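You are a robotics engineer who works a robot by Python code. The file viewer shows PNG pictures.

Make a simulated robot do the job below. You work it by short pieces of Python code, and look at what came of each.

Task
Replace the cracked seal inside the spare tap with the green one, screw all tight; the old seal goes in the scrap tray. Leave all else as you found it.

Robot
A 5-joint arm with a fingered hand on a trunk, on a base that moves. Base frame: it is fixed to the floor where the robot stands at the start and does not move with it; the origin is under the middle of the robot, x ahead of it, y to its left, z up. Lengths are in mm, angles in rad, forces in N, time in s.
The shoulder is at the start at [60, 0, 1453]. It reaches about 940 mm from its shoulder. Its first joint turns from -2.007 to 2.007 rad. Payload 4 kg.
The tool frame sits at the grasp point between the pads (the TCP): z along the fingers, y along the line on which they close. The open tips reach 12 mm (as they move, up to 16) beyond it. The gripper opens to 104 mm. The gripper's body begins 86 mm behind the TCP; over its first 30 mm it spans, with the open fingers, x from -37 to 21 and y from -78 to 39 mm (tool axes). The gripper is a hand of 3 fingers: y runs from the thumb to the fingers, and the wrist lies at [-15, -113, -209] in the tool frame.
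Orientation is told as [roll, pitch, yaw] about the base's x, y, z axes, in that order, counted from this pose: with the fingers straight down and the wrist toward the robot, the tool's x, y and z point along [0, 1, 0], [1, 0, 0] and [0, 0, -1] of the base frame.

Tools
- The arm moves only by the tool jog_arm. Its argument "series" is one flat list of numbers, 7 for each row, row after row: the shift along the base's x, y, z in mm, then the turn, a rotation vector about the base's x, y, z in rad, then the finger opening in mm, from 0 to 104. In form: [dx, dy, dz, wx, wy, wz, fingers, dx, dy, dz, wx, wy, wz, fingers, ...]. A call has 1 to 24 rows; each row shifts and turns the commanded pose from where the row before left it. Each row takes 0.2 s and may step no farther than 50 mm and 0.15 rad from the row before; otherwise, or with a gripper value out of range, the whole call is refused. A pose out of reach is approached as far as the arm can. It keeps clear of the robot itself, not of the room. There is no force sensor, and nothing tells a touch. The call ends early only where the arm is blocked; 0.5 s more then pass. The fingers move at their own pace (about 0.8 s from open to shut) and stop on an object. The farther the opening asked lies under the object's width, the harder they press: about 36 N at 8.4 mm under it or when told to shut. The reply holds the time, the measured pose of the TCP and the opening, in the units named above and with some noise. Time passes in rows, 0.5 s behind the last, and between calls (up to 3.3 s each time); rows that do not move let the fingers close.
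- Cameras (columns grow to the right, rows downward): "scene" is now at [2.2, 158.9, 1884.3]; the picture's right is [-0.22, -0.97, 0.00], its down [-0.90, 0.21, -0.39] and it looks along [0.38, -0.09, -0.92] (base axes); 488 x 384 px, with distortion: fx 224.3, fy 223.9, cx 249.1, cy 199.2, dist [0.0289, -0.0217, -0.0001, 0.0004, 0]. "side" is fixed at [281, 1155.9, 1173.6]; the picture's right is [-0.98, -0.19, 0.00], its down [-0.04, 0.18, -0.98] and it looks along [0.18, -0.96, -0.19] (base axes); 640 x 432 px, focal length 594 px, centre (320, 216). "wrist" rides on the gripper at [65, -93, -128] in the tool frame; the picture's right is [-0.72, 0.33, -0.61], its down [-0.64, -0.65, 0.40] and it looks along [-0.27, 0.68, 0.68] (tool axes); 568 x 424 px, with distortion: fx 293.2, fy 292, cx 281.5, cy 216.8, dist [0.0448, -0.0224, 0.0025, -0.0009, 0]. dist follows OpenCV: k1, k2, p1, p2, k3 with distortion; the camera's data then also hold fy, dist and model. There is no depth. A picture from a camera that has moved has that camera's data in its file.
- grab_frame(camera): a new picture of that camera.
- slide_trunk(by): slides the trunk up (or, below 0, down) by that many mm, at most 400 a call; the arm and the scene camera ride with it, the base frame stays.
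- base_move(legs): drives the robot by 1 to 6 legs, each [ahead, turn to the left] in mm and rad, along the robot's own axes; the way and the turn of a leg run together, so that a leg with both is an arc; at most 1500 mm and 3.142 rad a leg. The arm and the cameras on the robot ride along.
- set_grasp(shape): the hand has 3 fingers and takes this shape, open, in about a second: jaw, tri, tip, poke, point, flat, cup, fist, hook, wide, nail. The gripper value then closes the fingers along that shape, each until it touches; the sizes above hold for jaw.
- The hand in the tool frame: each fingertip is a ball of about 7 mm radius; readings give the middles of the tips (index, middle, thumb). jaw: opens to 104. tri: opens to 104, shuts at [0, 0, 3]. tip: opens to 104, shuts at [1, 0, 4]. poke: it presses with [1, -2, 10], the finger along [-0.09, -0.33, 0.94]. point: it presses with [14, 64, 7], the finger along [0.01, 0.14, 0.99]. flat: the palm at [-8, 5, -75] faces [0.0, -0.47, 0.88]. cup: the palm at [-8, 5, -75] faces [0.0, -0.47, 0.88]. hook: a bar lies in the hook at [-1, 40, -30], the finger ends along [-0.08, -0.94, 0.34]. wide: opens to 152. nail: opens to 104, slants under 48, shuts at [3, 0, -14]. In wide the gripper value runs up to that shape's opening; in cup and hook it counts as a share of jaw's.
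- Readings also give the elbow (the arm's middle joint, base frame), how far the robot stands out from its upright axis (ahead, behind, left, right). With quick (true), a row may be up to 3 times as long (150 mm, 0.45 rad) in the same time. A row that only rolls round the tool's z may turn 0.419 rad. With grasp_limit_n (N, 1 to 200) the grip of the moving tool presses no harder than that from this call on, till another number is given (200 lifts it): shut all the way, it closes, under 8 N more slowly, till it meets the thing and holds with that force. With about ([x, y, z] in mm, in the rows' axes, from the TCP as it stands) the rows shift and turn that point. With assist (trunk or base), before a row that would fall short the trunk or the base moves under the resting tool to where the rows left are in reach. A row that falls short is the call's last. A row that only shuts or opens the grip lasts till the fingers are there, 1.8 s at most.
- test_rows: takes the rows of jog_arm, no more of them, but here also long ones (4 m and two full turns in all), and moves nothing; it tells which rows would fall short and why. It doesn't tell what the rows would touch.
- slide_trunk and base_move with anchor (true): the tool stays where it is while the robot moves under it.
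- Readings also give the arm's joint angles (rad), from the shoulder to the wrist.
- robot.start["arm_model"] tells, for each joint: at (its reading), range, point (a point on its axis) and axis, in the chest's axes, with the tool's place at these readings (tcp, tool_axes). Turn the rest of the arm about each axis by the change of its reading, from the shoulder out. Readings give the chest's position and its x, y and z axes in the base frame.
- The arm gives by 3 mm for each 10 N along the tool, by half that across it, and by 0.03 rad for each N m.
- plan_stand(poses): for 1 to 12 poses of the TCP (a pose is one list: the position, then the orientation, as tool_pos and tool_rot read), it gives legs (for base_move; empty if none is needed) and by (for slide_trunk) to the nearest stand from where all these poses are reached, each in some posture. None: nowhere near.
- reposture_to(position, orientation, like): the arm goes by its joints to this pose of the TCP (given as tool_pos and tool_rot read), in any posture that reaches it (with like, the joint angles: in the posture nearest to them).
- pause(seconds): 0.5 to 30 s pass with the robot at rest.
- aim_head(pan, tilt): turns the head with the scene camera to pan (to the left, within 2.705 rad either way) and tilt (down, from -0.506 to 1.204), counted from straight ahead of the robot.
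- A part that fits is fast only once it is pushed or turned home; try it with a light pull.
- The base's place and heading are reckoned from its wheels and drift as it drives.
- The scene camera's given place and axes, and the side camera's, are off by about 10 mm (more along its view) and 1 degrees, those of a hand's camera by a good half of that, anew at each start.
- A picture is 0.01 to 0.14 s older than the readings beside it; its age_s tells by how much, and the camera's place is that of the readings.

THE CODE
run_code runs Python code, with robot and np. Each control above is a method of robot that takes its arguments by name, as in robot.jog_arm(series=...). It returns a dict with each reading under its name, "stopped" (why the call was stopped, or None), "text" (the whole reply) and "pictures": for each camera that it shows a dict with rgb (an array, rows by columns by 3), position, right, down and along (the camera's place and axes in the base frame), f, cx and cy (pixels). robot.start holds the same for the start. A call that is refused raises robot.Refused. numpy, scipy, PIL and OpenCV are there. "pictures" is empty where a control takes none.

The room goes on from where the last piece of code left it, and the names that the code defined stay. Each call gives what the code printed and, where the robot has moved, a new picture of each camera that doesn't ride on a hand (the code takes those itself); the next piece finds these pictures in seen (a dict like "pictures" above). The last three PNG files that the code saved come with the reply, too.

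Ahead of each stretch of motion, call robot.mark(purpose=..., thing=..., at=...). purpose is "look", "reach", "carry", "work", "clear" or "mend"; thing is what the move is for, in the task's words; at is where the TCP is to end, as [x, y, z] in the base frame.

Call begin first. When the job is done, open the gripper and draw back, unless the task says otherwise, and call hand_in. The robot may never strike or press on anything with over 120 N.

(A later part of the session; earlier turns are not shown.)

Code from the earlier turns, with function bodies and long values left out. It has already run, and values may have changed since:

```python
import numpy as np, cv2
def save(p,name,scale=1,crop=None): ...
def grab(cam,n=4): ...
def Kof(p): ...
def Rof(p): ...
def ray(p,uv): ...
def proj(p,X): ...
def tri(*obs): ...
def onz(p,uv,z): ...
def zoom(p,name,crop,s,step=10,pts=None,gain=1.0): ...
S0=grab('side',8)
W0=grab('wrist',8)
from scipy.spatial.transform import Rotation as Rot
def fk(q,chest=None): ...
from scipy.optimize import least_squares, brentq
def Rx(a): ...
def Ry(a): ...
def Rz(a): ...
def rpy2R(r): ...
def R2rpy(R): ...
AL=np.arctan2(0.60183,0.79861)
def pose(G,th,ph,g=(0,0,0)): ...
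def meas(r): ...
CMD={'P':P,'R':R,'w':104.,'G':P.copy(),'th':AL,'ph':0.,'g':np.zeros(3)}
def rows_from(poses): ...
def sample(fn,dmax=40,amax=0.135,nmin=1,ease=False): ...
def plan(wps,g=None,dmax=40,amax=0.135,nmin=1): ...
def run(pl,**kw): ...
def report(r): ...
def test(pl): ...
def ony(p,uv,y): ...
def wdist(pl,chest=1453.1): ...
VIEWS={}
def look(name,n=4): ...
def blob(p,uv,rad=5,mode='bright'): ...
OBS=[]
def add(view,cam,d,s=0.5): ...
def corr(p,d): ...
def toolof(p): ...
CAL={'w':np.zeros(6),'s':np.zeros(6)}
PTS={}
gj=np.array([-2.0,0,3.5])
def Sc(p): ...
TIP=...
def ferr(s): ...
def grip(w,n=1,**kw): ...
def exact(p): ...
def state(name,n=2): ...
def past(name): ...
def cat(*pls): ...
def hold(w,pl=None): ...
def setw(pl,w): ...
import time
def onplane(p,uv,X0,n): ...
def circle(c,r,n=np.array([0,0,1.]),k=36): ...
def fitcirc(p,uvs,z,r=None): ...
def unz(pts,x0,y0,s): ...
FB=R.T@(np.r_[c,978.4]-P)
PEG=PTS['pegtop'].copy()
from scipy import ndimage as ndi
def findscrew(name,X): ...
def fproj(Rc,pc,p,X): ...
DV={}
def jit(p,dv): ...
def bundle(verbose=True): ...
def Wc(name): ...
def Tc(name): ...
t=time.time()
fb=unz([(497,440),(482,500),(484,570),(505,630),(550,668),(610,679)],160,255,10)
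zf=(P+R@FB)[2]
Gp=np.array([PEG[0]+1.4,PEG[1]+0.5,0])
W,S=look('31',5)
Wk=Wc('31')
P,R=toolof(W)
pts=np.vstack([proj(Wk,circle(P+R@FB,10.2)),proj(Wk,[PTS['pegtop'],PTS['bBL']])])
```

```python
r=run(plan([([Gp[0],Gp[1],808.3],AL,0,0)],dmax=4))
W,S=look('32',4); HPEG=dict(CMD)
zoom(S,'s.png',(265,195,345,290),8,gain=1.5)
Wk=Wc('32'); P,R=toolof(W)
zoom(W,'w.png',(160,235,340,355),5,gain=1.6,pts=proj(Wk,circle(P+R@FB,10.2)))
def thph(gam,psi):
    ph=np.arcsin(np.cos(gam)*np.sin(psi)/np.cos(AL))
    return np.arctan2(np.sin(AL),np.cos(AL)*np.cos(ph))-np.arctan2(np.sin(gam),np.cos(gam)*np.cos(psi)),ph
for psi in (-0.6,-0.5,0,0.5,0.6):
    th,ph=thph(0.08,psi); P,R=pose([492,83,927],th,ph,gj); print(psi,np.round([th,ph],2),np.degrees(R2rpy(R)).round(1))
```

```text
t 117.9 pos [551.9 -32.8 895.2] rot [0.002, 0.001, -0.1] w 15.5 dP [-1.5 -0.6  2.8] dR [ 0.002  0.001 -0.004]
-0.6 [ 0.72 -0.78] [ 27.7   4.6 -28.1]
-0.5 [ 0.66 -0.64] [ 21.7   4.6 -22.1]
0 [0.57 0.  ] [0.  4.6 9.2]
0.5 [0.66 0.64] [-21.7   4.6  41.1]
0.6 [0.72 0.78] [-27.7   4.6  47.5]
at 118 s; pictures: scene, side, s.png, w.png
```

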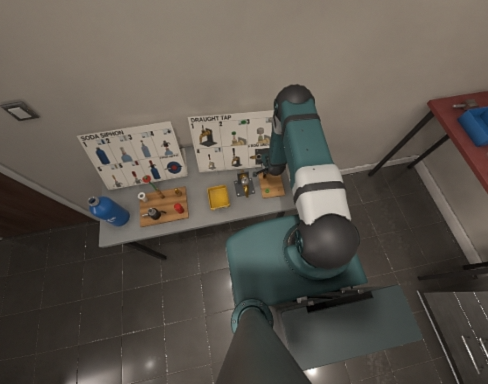

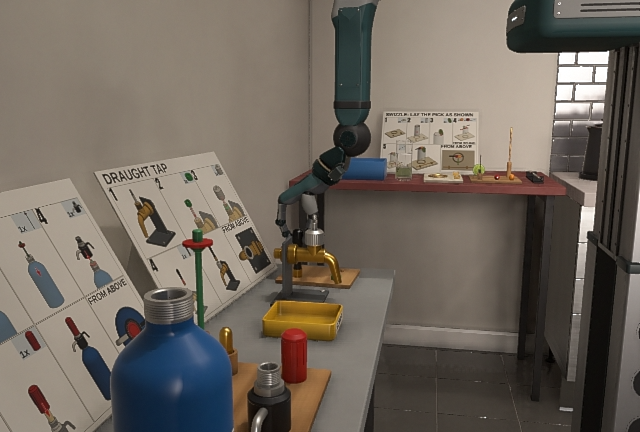

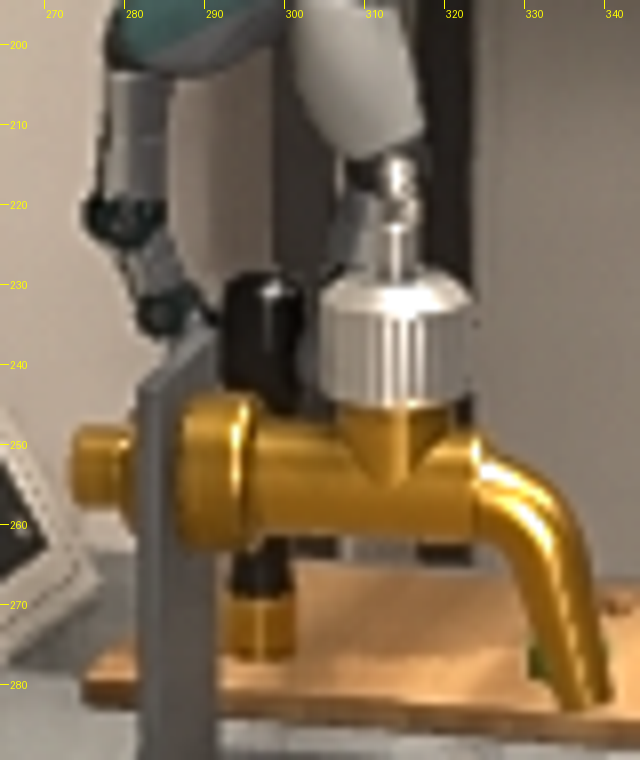

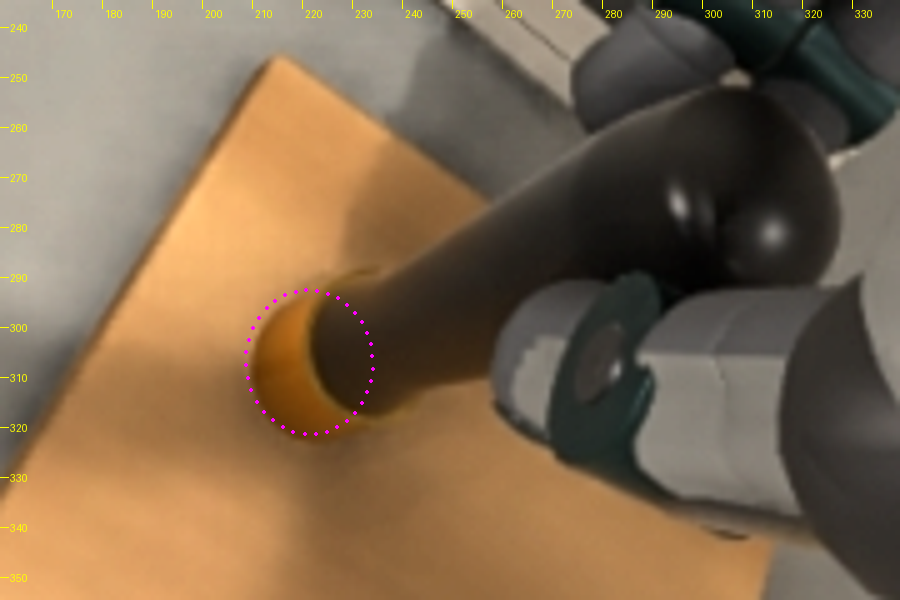

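```python
AX=np.array([492.0,83.0]); BI=np.array([0.8,1.5])
robot.mark(purpose='clear',thing='handle on its peg',at=[550,-30,945])
gc=np.array([-0.5,0,3.5])
G=CMD['P']+CMD['R']@gc
up=setw(plan([([G[0],G[1],935],AL,0,50)],g=gc,dmax=25),50)
r=run(cat(hold(50),up))
robot.mark(purpose='reach',thing='knurled collar of the spare tap',at=[492,83,931])
th,ph=thph(0.08,-0.5); C=AX+BI
pl=plan([([530,5,985],AL,-0.15,52),([C[0],C[1],985],th,-0.5,54),([C[0],C[1],950],th,ph,54),([C[0],C[1],927],th,ph,50)],dmax=24)
print(np.array([p+r@gc for p,r,w in pl[0]]).round())
r=run(pl)
W,S=state('33',5)
zoom(S,'s.png',(265,175,355,290),8,gain=1.5); zoom(W,'w.png',(180,170,400,380),5,gain=1.5)
```

```text
t 119.7 pos [552.1 -34.3 939. ] rot [0.002, 0.001, -0.1] w 49.1 dP [-1.3 -2.1  0.5] dR [ 0.002  0.001 -0.004]
[[547. -24. 955.]
 [540. -13. 973.]
 [531.   3. 985.]
 [521.  23. 985.]
 [511.  43. 985.]
 [502.  64. 985.]
 [493.  83. 985.]
 [493.  84. 972.]
 [493.  84. 949.]
 [493.  84. 927.]]
t 122.3 pos [492.1  82.4 929.8] rot [0.378, 0.08, -0.387] w 49.5 dP [-0.6 -1.2 -0.6] dR [-0.001  0.    -0.002]
33 dG [-1.1 -2.5  0.1] dR [-0.001  0.001 -0.004] yaw -22.3 tipx [  6.1 -11.6  -0.8] r [32.3 33.9 32.9] az [-13. -41. 160.] z [927.  919.4 930.2] ferr (218.21, 0.13)
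at 122 s; pictures: scene, side, s.png, w.png
```

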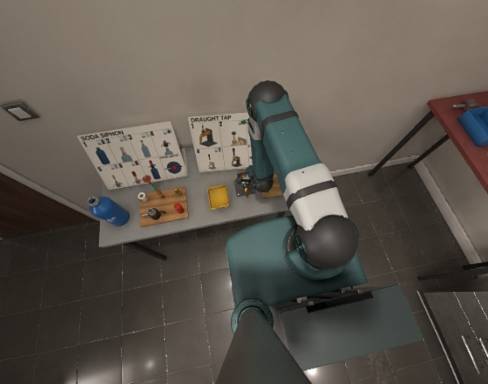

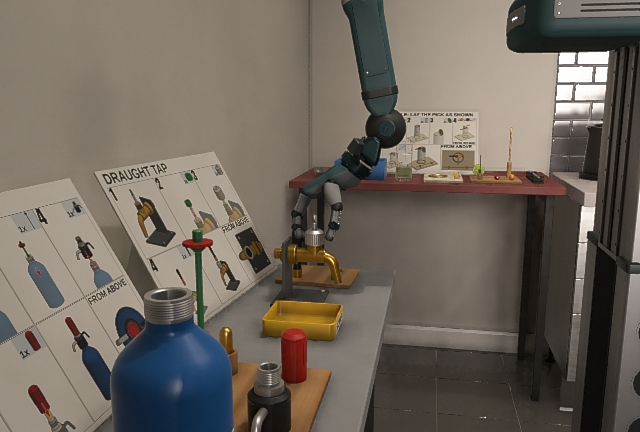

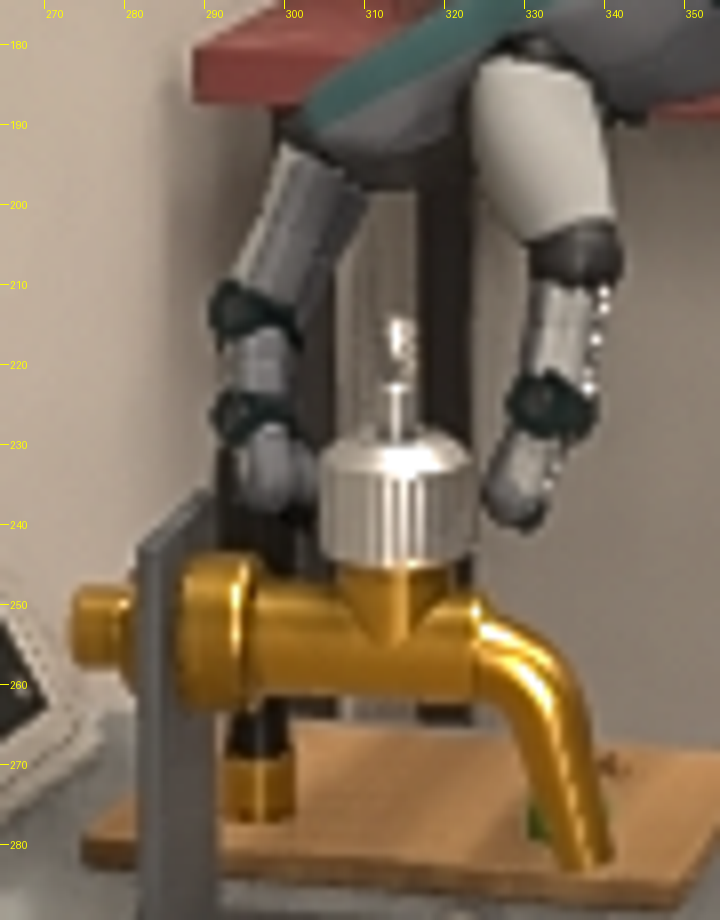

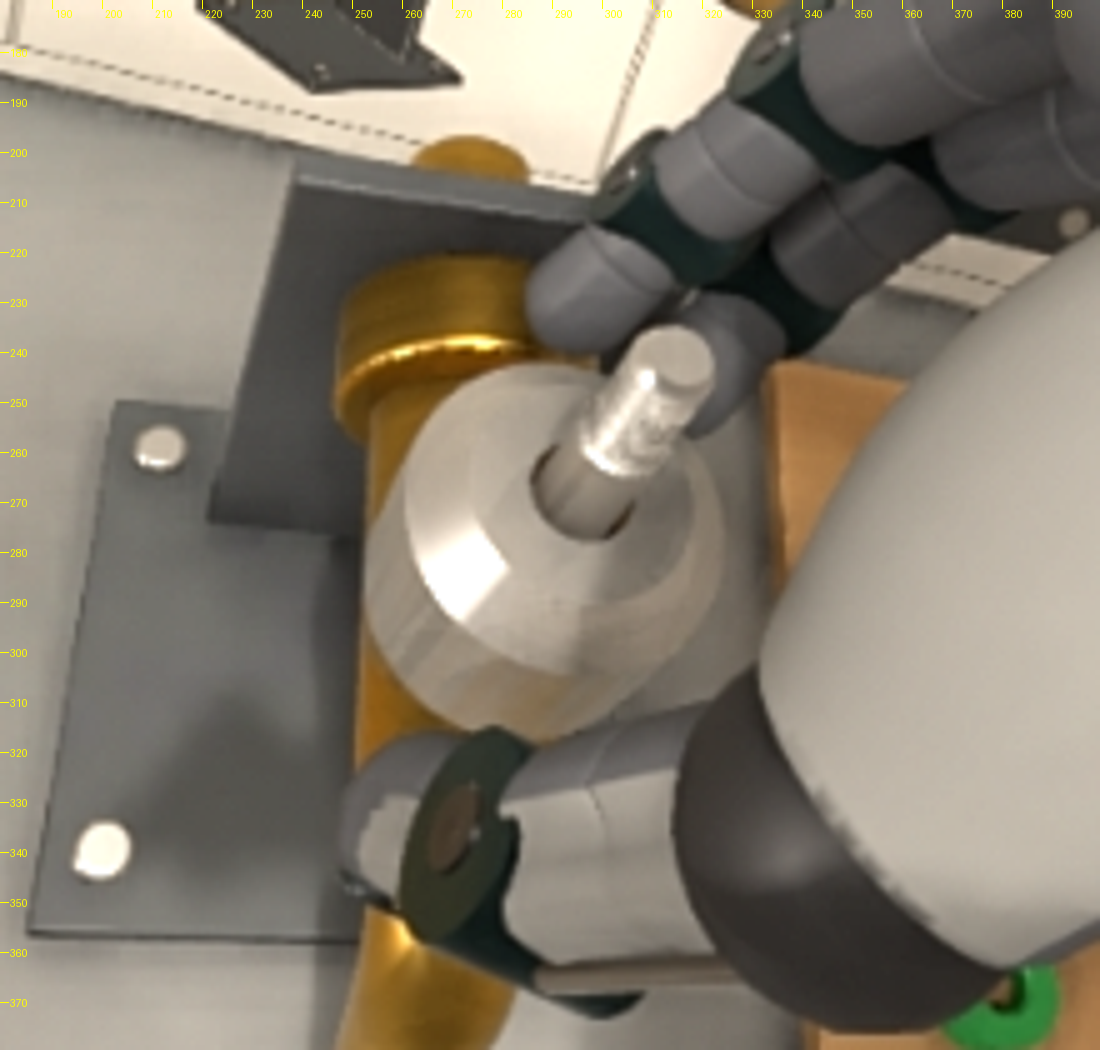

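```python
def coll(s):
    a=s['rgb'][232:252,309:320].astype(float); sat=(a[...,0]-a[...,2])/(a[...,0]+a[...,2]+1)
    v=np.clip((sat-0.2)/0.4,0,1); return round(float(252-0.5-v.mean(1).sum()),2)
ferr_old=ferr; ferr=coll
print([coll(VIEWS[k]['s']) for k in ['0','3','10','20','27','30','33']])
def stroke(p0,p1,z0,z1,w,gam=0.08,C=None,g=None,amax=0.13):
    g=CMD['g'] if g is None else g
    def fn(s):
        th,ph=thph(gam,p0+(p1-p0)*s); P,R=pose([C[0],C[1],z0+(z1-z0)*s],th,ph,g); return P,R,w
    th,ph=thph(gam,p1); return sample(fn,40,amax),dict(th=th,ph=ph,g=g)
robot.mark(purpose='work',thing='knurled collar (unscrew)',at=[492,83,931])
r=run(cat(hold(0),hold(0),stroke(-0.5,0.15,927,926.5,0,C=C)),grasp_limit_n=200)
W,S=state('34',5)
zoom(S,'s.png',(265,175,355,290),8,gain=1.5); zoom(W,'w.png',(180,170,400,380),5,gain=1.5)
```

```text
[245.94, 245.97, 245.96, 245.98, 245.96, 245.98, 245.98]
t 125.6 pos [492.3  87.  931. ] rot [-0.101, 0.074, 0.323] w 20.5 dP [-0.5  1.6  1.1] dR [ 0.003 -0.005 -0.003]
34 dG [0.5 0.7 0.8] dR [ 0.002 -0.005 -0.005] yaw 18.4 tipx [  8.  -12.2   3.8] r [21.3 22.6 20.5] az [  47.   -8. -179.] z [925.2 927.  929.2] ferr 245.92
at 126 s; pictures: scene, side, s.png, w.png
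```

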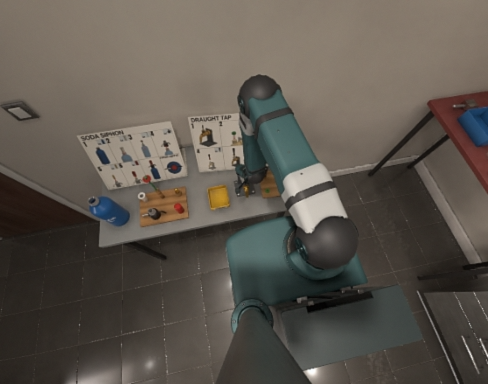

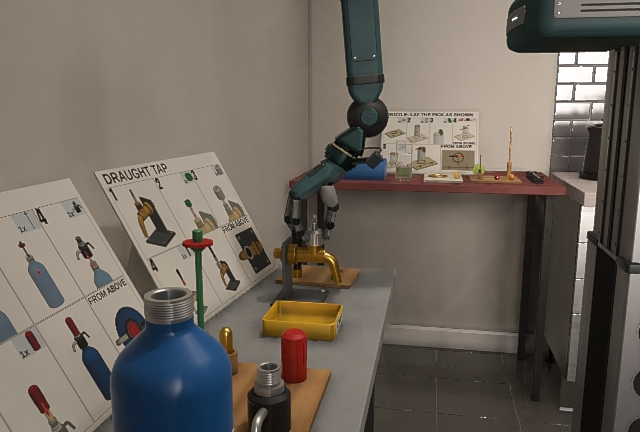

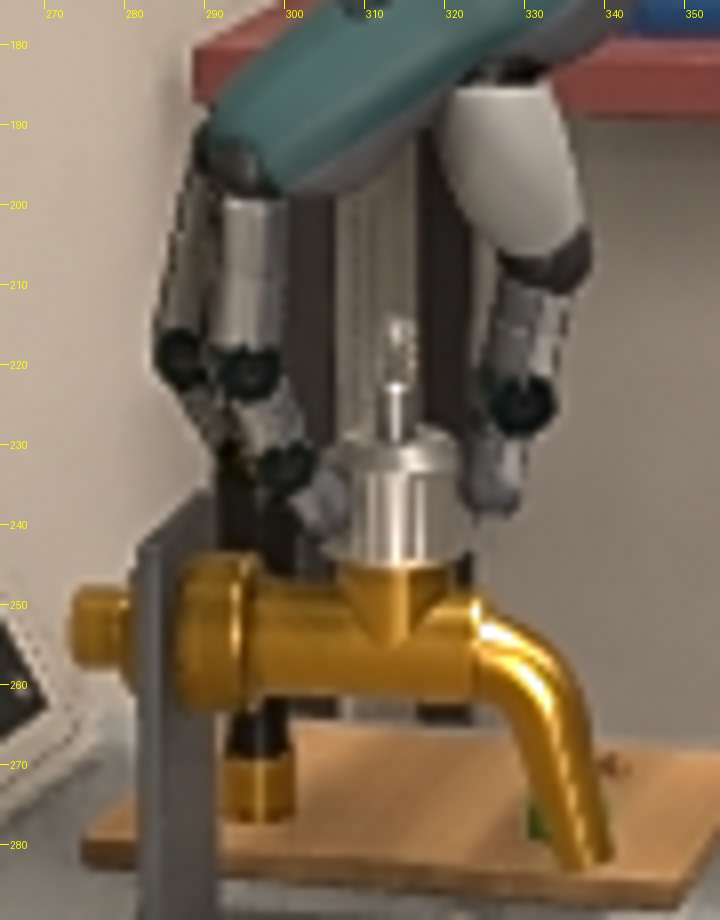

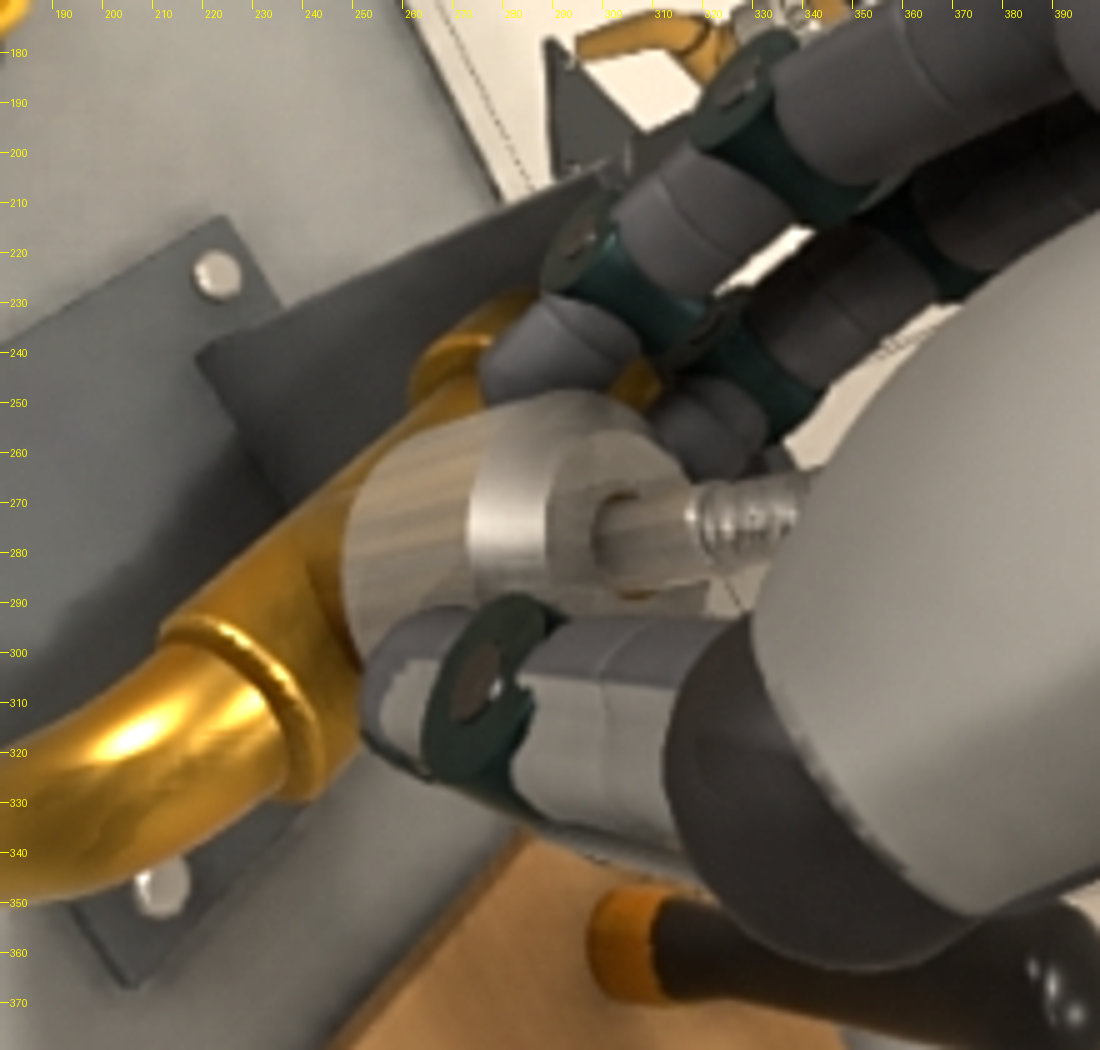

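```python
r=run(stroke(0.15,0.6,926.5,926.8,0,C=C))
W,S=state('35',5)
zoom(S,'s.png',(265,175,355,290),8,gain=1.5); zoom(W,'w.png',(180,170,400,380),5,gain=1.5)
```

```text
t 127.3 pos [488.7  88.5 931.1] rot [-0.482, 0.076, 0.825] w 20.6 dP [-2.7  2.4  1.4] dR [ 0.004 -0.001 -0.004]
35 dG [-2.8  1.3  0.4] dR [ 0.002 -0.001 -0.006] yaw 47.1 tipx [  6.8 -11.5   1.8] r [20.4 22.1 21.8] az [  75.   28. -149.] z [922.1 929.4 929. ] ferr 245.76
at 127 s; pictures: scene, side, s.png, w.png
```

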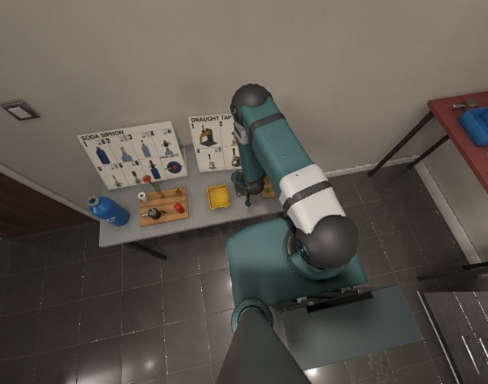

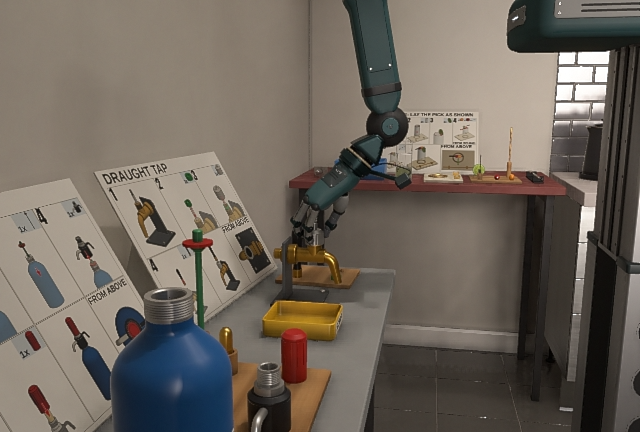

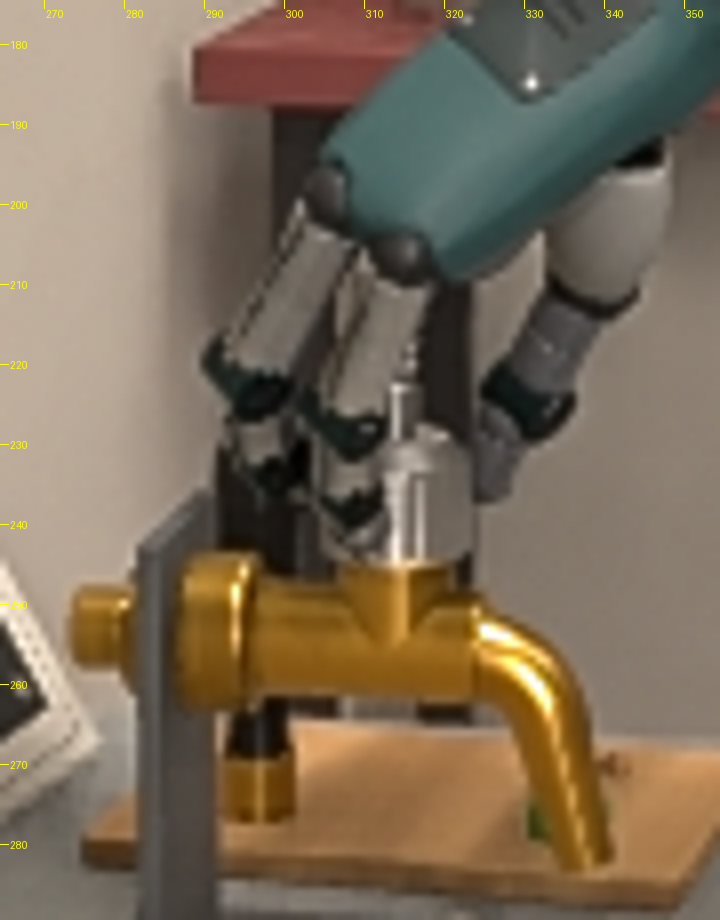

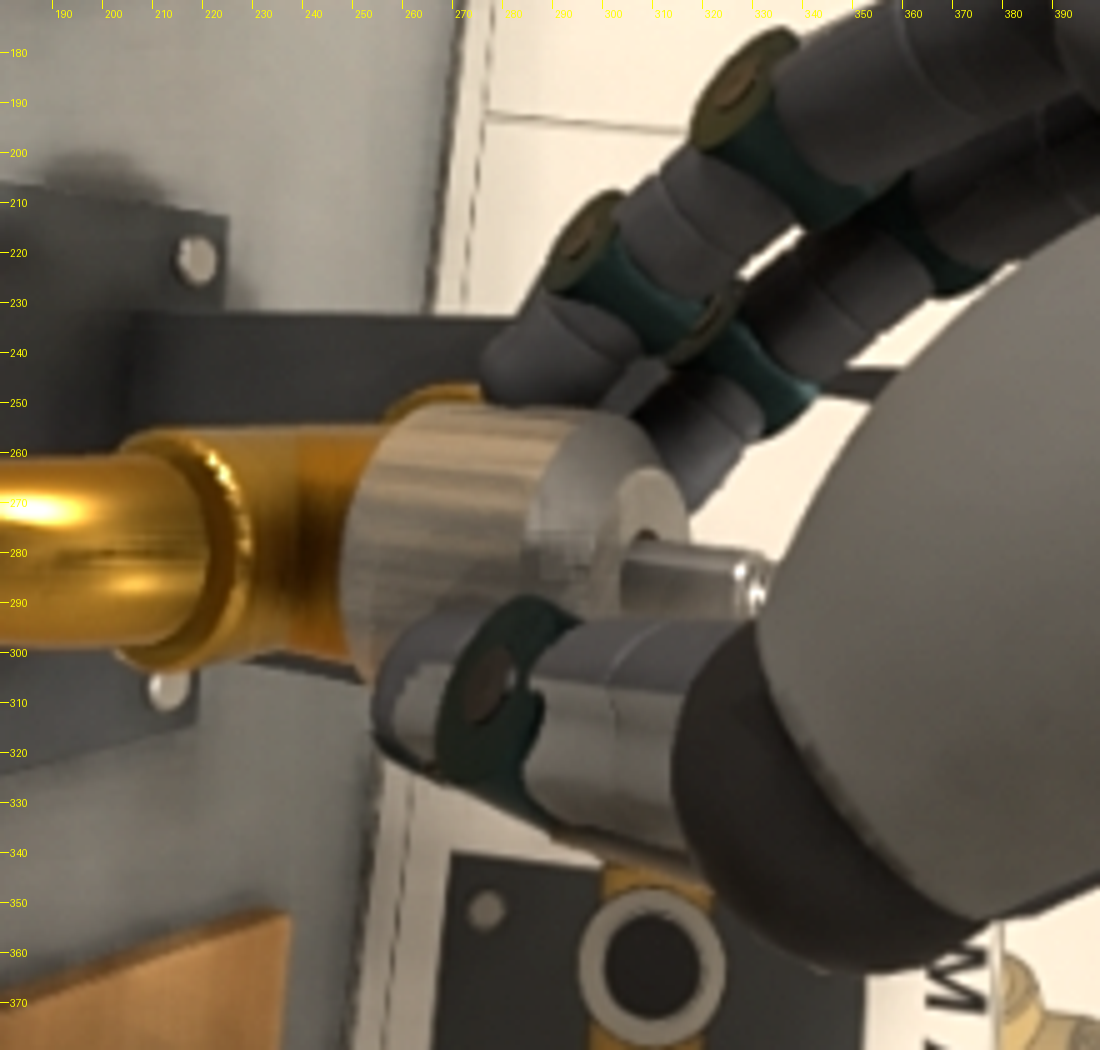

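```python
def gth(w): return np.array([0,-(w/2+8),2.5])
TH_O=AL+0.12; WO=96
def seq(fn,n): return [fn((k+1)/n) for k in range(n)]
def ss(x): x=np.clip(x,0,1); return x*x*(3-2*x)
def orbit(C,az0,az1,z0,z1,rad,r0=None,r1=None,step=0.3,w=WO,th=TH_O):
    n=int(np.ceil(abs(az1-az0)/step)); T=abs(az1-az0)
    def fn(s):
        az=az0+(az1-az0)*s; r=rad
        if r0 is not None: r+=(r0-rad)*max(0,1-s*T/0.75)
        if r1 is not None: r+=(r1-rad)*max(0,1-(1-s)*T/0.6)
        P,R=pose([C[0]+r*np.cos(az),C[1]+r*np.sin(az),z0+(z1-z0)*s],th,0,gth(w)); return P,R,w
    return seq(fn,n),dict(th=th,ph=0,g=gth(w))
t0=CMD['P']+CMD['R']@gth(50); print(t0); a0=np.arctan2(t0[1]-C[1],t0[0]-C[0])%(2*np.pi); r0=np.linalg.norm(t0[:2]-C)
def fn(s):
    w=50+(WO-50)*s; gam=0.08-0.2*min(1,s/0.6); th,ph=thph(gam,0.6*(1-s)); az=a0+(np.radians(200)-a0)*s; r=r0+(29-r0)*s
    P,R=pose([C[0]+r*np.cos(az),C[1]+r*np.sin(az),t0[2]+(927-t0[2])*s+4*np.sin(np.pi*s)],th,ph,gth(w)); return P,R,w
tr=(sample(fn,40,0.12),dict(th=TH_O,ph=0,g=gth(WO)))
for p,R,w in tr[0]: print([(p+R@np.array(q)).round() for q in ([6,w/2+7,4],[-11,w/2+7,4],gth(w))])
r=run(cat(hold(50),tr))
W,S=state('36',5)
zoom(S,'s.png',(235,165,355,290),7,gain=1.5); zoom(W,'w.png',(150,220,380,424),5,gain=1.5)
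```

```text
[469.94697802  60.89528448 930.08736855]
[array([517., 114., 925.]), array([528., 103., 932.]), array([469.,  63., 931.])]
[array([525., 115., 929.]), array([535., 103., 935.]), array([468.,  64., 932.])]
[array([533., 116., 933.]), array([542., 102., 938.]), array([467.,  66., 933.])]
[array([541., 114., 937.]), array([549., 100., 941.]), array([467.,  68., 933.])]
[array([549., 112., 940.]), array([555.,  97., 944.]), array([466.,  69., 932.])]
[array([558., 108., 940.]), array([563.,  92., 943.]), array([466.,  71., 931.])]
[array([566., 103., 940.]), array([570.,  87., 941.]), array([466.,  73., 929.])]
[array([574.,  97., 939.]), array([576.,  80., 939.]), array([466.,  75., 927.])]
t 130.5 pos [520.   81.6 938.4] rot [-0.003, -0.12, 0.142] w 96.6 dP [-0.3 -1.   2.2] dR [-0.003 -0.    -0.004]
36 dG [ 0.2 -3.   3.1] dR [-0.003  0.001 -0.004] yaw 8.1 tipx [  6.5 -11.6  -0.6] r [83.4 85.  28.8] az [   7.   -5. -155.] z [941.8 941.3 929.4] ferr 245.87
at 131 s; pictures: scene, side, s.png, w.png
```

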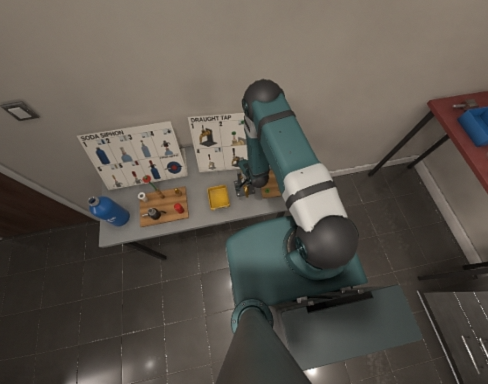

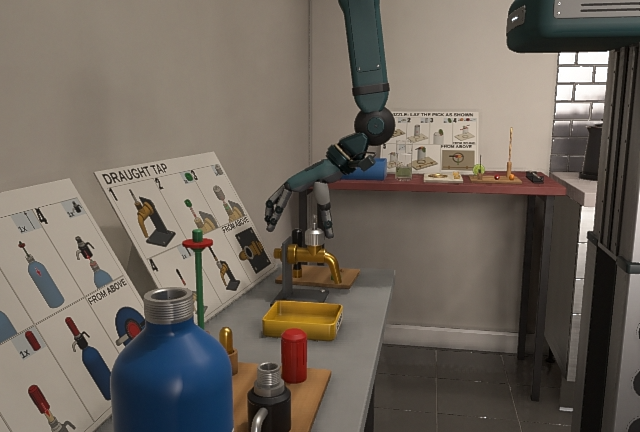

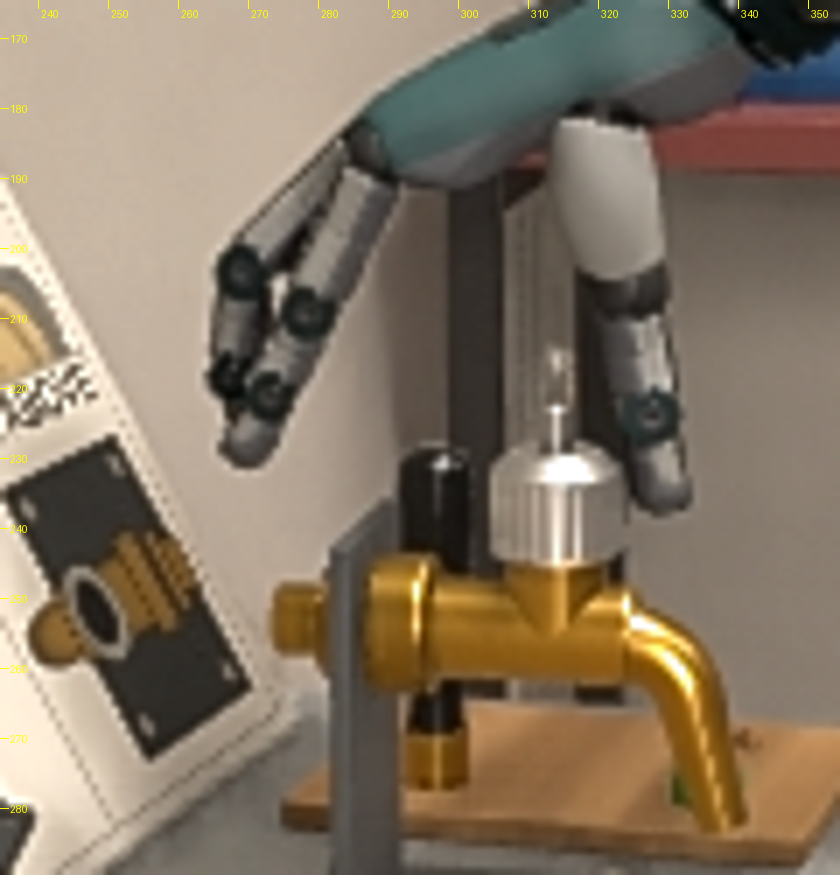

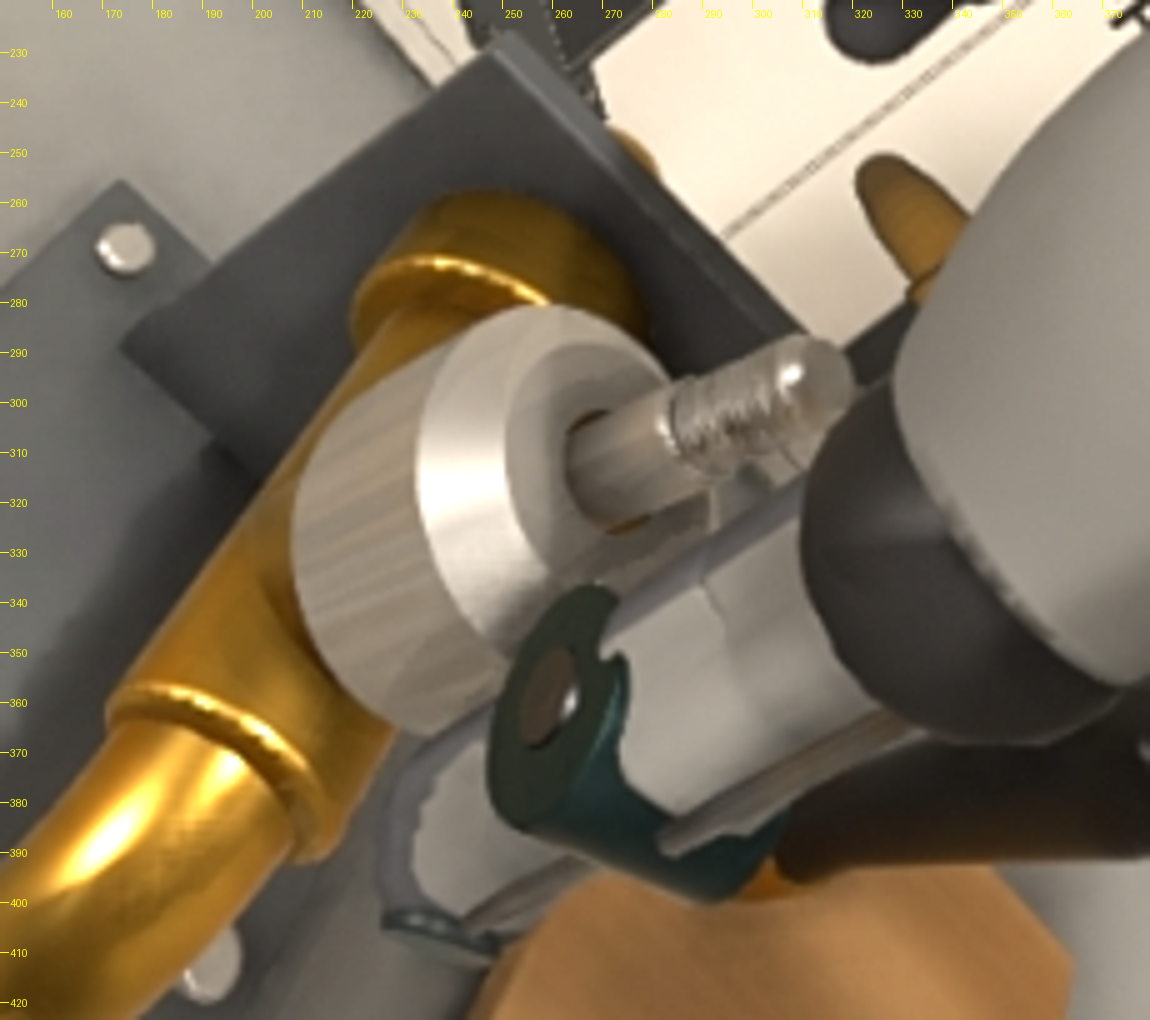

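```python
def localize(name,extra={}):
    """re-estimate this view's pose noise from known landmarks"""
    ob=[]
    for n in ['sFL','sFR','sBL','sBR']:
        if n in extra: continue
        u=findscrew(name,PTS[n])
        if u is not None: ob.append((n,PTS[n],np.array(u)))
    for n,u in extra.items(): ob.append((n,PTS[n],np.array(u)))
    p=VIEWS[name]['w']
    def f(dv):
        c=corr(jit(p,dv),CAL['w']); return np.r_[np.ravel([(proj(c,X)[0]-u)/0.5 for n,X,u in ob]),dv/np.array([1,1,1,.0018,.0018,.0018])]
    so=least_squares(f,np.zeros(6),x_scale=[1,1,1,.002,.002,.002]); DV[name]=so.x
    P,R=Tc(name); c=VIEWS[name]['cmd']
    print(name,[n for n,_,_ in ob],'res',(so.fun[:-6]*0.5).round(1),'dv',so.x[:3].round(1),'true-cmd',(P+R@c['g']-c['P']-c['R']@c['g']).round(1),Rot.from_matrix(R@c['R'].T).as_rotvec().round(4))
localize('36')
Wk=Wc('36')
ce=unz([(415,480),(425,400),(470,335),(550,305),(620,322),(665,372),(430,560),(470,625)],150,220,5)
cb=unz([(305,465),(291,540),(303,620),(345,690),(400,730)],150,220,5)
print(fitcirc(Wk,ce,935.6),fitcirc(Wk,cb,913),fitcirc(Wk,cb,913,17.4))
print(tri((Wk,unz([(815,385)],150,220,5)[0]),(Sc(VIEWS['36']['s']),(314,214.3))))
P,R=Tc('36'); T=P+R@gth(96); print('thumb',T,'side',ony(Sc(VIEWS['36']['s']),(329.1,233.6),T[1]), 'axis side',ony(Sc(VIEWS['36']['s']),(314,238),83))
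for k in ['33','34','35']: localize(k)
```

```text
36 ['sBL'] res [-0.4 -0.2] dv [-0.6  2.  -0.4] true-cmd [-0.3 -1.1  2.7] [-0.0026  0.0011 -0.0041]
(array([491.83985101,  82.01925893,  17.85004146]), np.float64(0.5814834008784011)) (array([492.1536519 ,  81.98100261,  17.74066815]), np.float64(0.0631920790823628)) (array([491.80948681,  82.17832094]), np.float64(0.09479061281955126))
(array([491.8,  82.1, 967.6]), [0.6, 0.6])
thumb [465.21792916  73.5065349  929.66193009] side [464.9  73.5 930.4] axis side [492.1  83.  922.9]
33 ['sFL'] res [-0.2 -0.1] dv [0.4 0.9 0.1] true-cmd [-0.7 -1.6  0.1] [-0.0009  0.0013 -0.0043]
34 ['sFL', 'sFR', 'sBL'] res [ 0.2  0.1 -0.1 -0.1 -0.2  0.1] dv [-0.3 -0.1 -0.5] true-cmd [0.2 0.6 0.3] [ 0.0016 -0.0043 -0.0051]
35 ['sFL', 'sFR', 'sBL', 'sBR'] res [ 0.4  0.3 -0.4  0.2 -0.1 -0.1  0.2 -0.6] dv [0.4 0.4 0. ] true-cmd [-2.4  1.6  0.4] [ 0.0025 -0.0013 -0.0061]
at 131 s; pictures: none, as the robot has not moved
```

```python
CO=np.array([492.4,83.4]); WO=84
a=np.radians(200)
P,R=pose([CO[0]+28*np.cos(a),CO[1]+28*np.sin(a),925],TH_O,0,gth(84))
pl=cat(([(P,R,84)],{}),orbit(CO,a,a+2*np.pi,924.5,925.5,21.8,r0=28,w=84))
r=run(pl)
W,S=state('37',5)
zoom(S,'s.png',(235,165,355,290),7,gain=1.5); zoom(W,'w.png',(150,220,380,424),5,gain=1.5)
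```

```text
t 135.4 pos [520.4  81.2 934.2] rot [-0.001, -0.122, 0.14] w 83.6 dP [-0.3 -1.9  0.2] dR [-0.001 -0.002 -0.007]
37 dG [-0.3 -1.5 -0.7] dR [ 0.001  0.    -0.005] yaw 8.1 tipx [  6.4 -11.   -2. ] r [77.2 78.6 24. ] az [   9.   -4. -153.] z [935.3 935.3 924.8] ferr 245.45
at 135 s; pictures: scene, side, s.png, w.png
```

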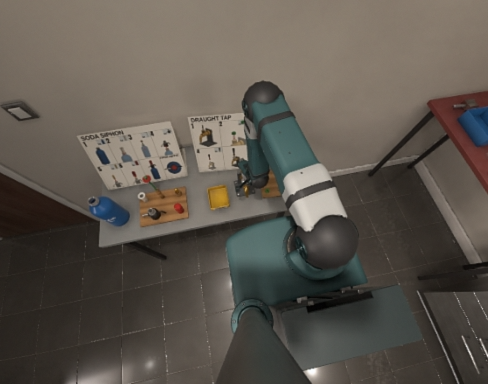

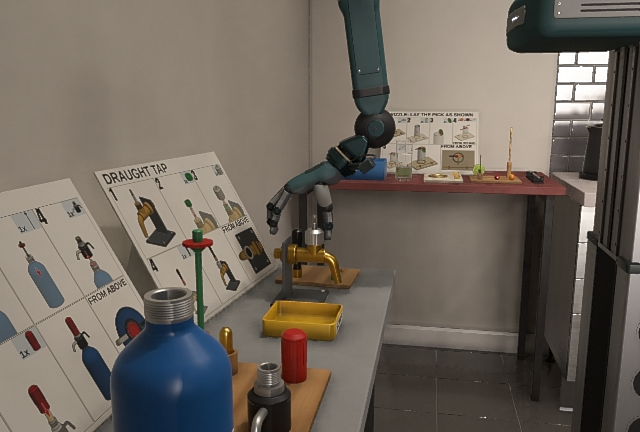

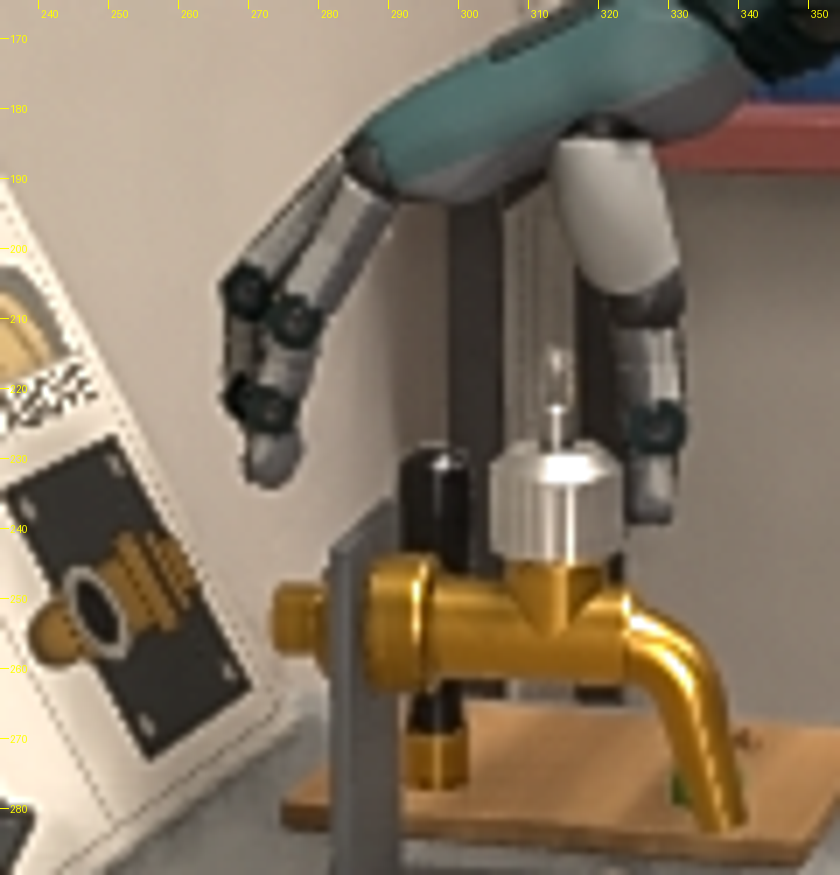

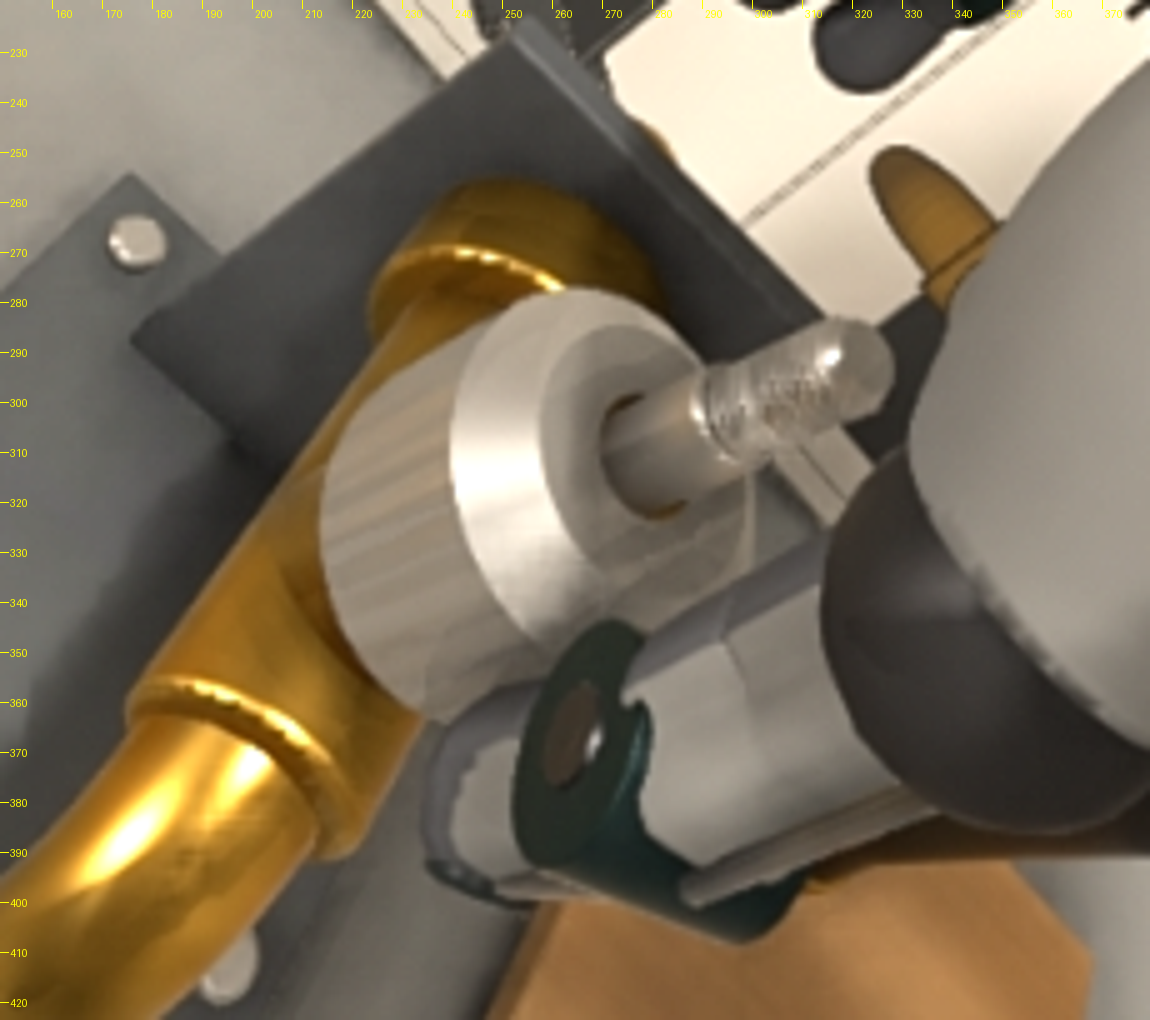

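```python
print(VIEWS['37']['r']['fingertips'])
r=run(orbit(CO,a,a+4*np.pi,925.5,927.5,20.6,r0=21.8,w=84,step=0.27))
W,S=state('38',5); print(r['fingertips'])
zoom(S,'s.png',(235,165,355,290),7,gain=1.5); zoom(W,'w.png',(150,220,380,424),5,gain=1.5)
```

```text
[[6.4, 49.1, 3.9], [-11.0, 48.8, 3.8], [-2.0, -51.3, 2.3]]
t 145.8 pos [520.3  80.9 933.4] rot [-0.001, -0.122, 0.14] w 85.0 dP [-1.6 -2.7 -2.6] dR [-0.001 -0.002 -0.007]
38 dG [-1.3 -2.3 -2.6] dR [ 0.     0.002 -0.005] yaw 8.1 tipx [  6.4 -11.   -1. ] r [77.3 78.8 24. ] az [   8.   -4. -155.] z [935.2 935.2 923.9] ferr 244.34
[[6.4, 49.1, 3.9], [-11.0, 48.8, 3.8], [-1.0, -51.8, 3.3]]
at 146 s; pictures: scene, side, s.png, w.png
```

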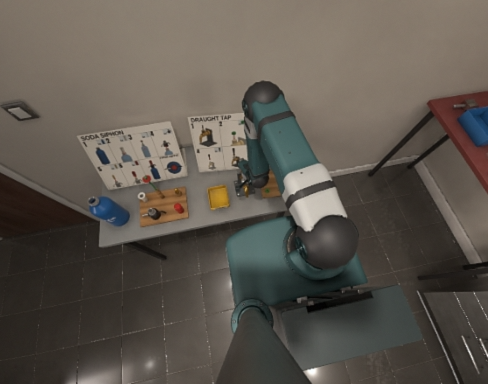

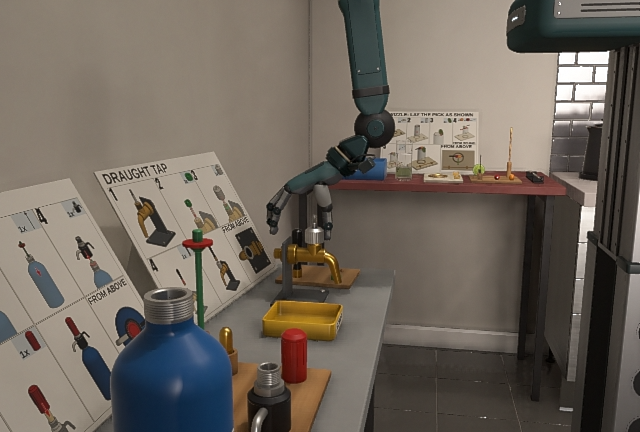

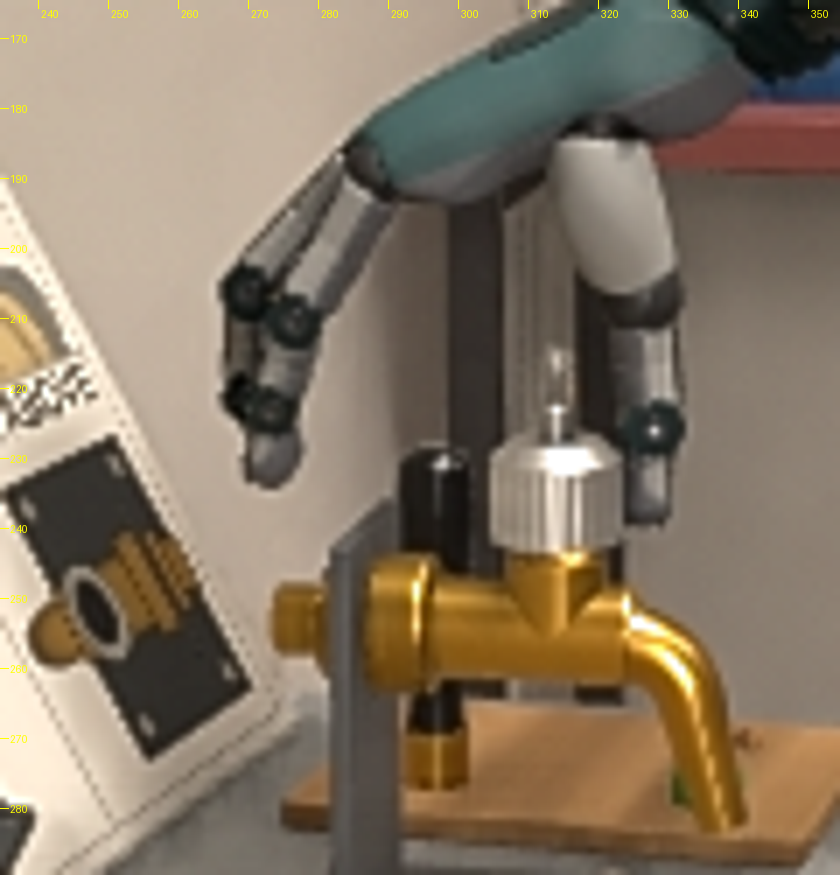

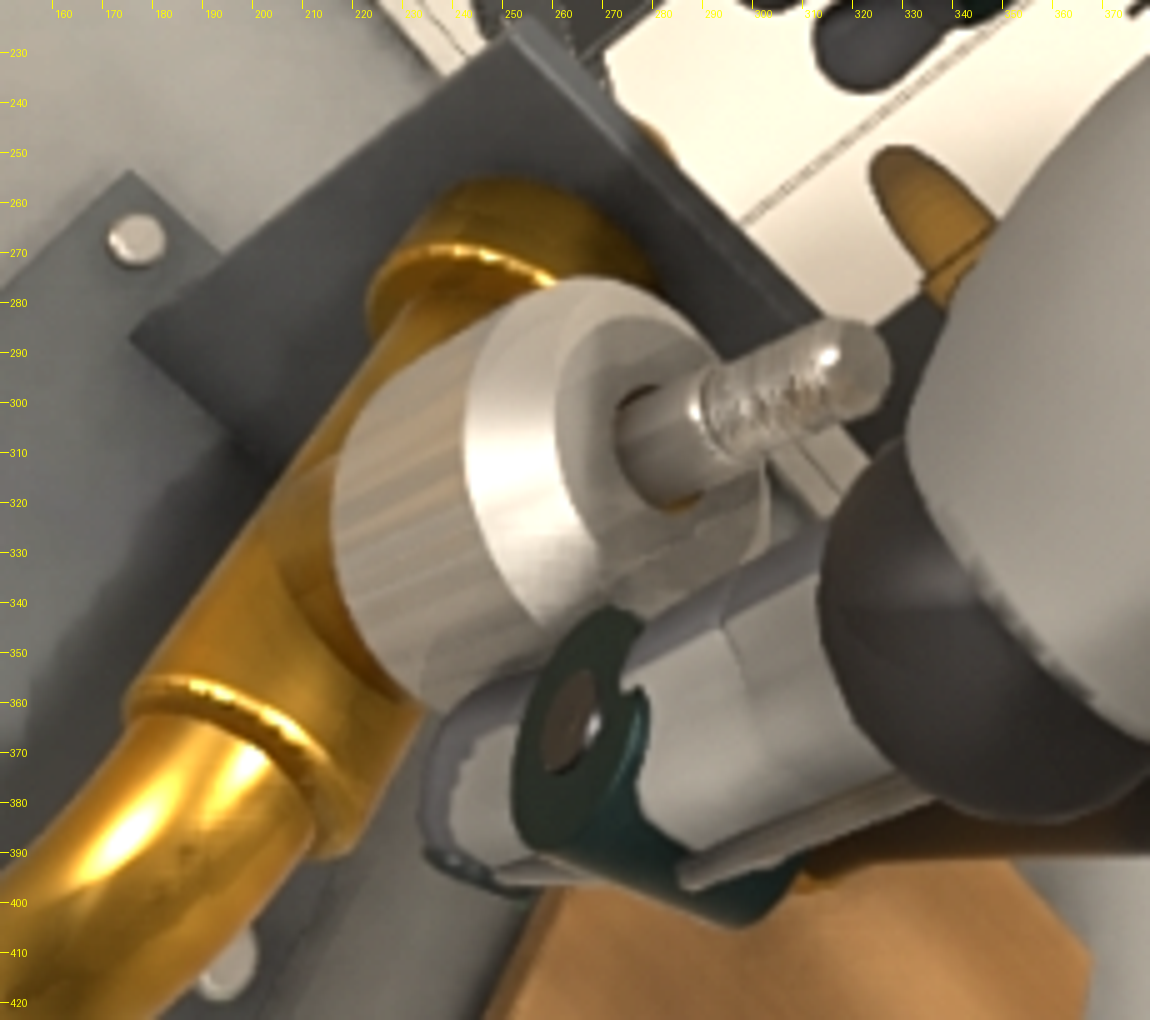

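```python
r=run(orbit(CO,a,a+3*np.pi,927.5,928.5,20.6,w=84,step=0.27))
W,S=state('39',5); print(r['fingertips'])
zoom(S,'s.png',(235,165,355,290),7,gain=1.5); zoom(W,'w.png',(150,220,380,424),5,gain=1.5)
```

```text
t 153.9 pos [564.1  97.4 937.9] rot [-0.001, -0.13, 0.159] w 84.5 dP [ 3.7 -1.1  0.9] dR [ 0.001 -0.01  -0.006]
39 dG [ 4.3 -2.3 -2.8] dR [ 0.001 -0.008 -0.007] yaw 9.0 tipx [  6.4 -11.    1.2] r [123.2 123.1  25.8] az [13.  5. 15.] z [937.  937.  925.3] ferr 243.24
[[6.4, 49.1, 3.9], [-11.0, 48.8, 3.8], [1.2, -48.9, 3.1]]
at 154 s; pictures: scene, side, s.png, w.png
```

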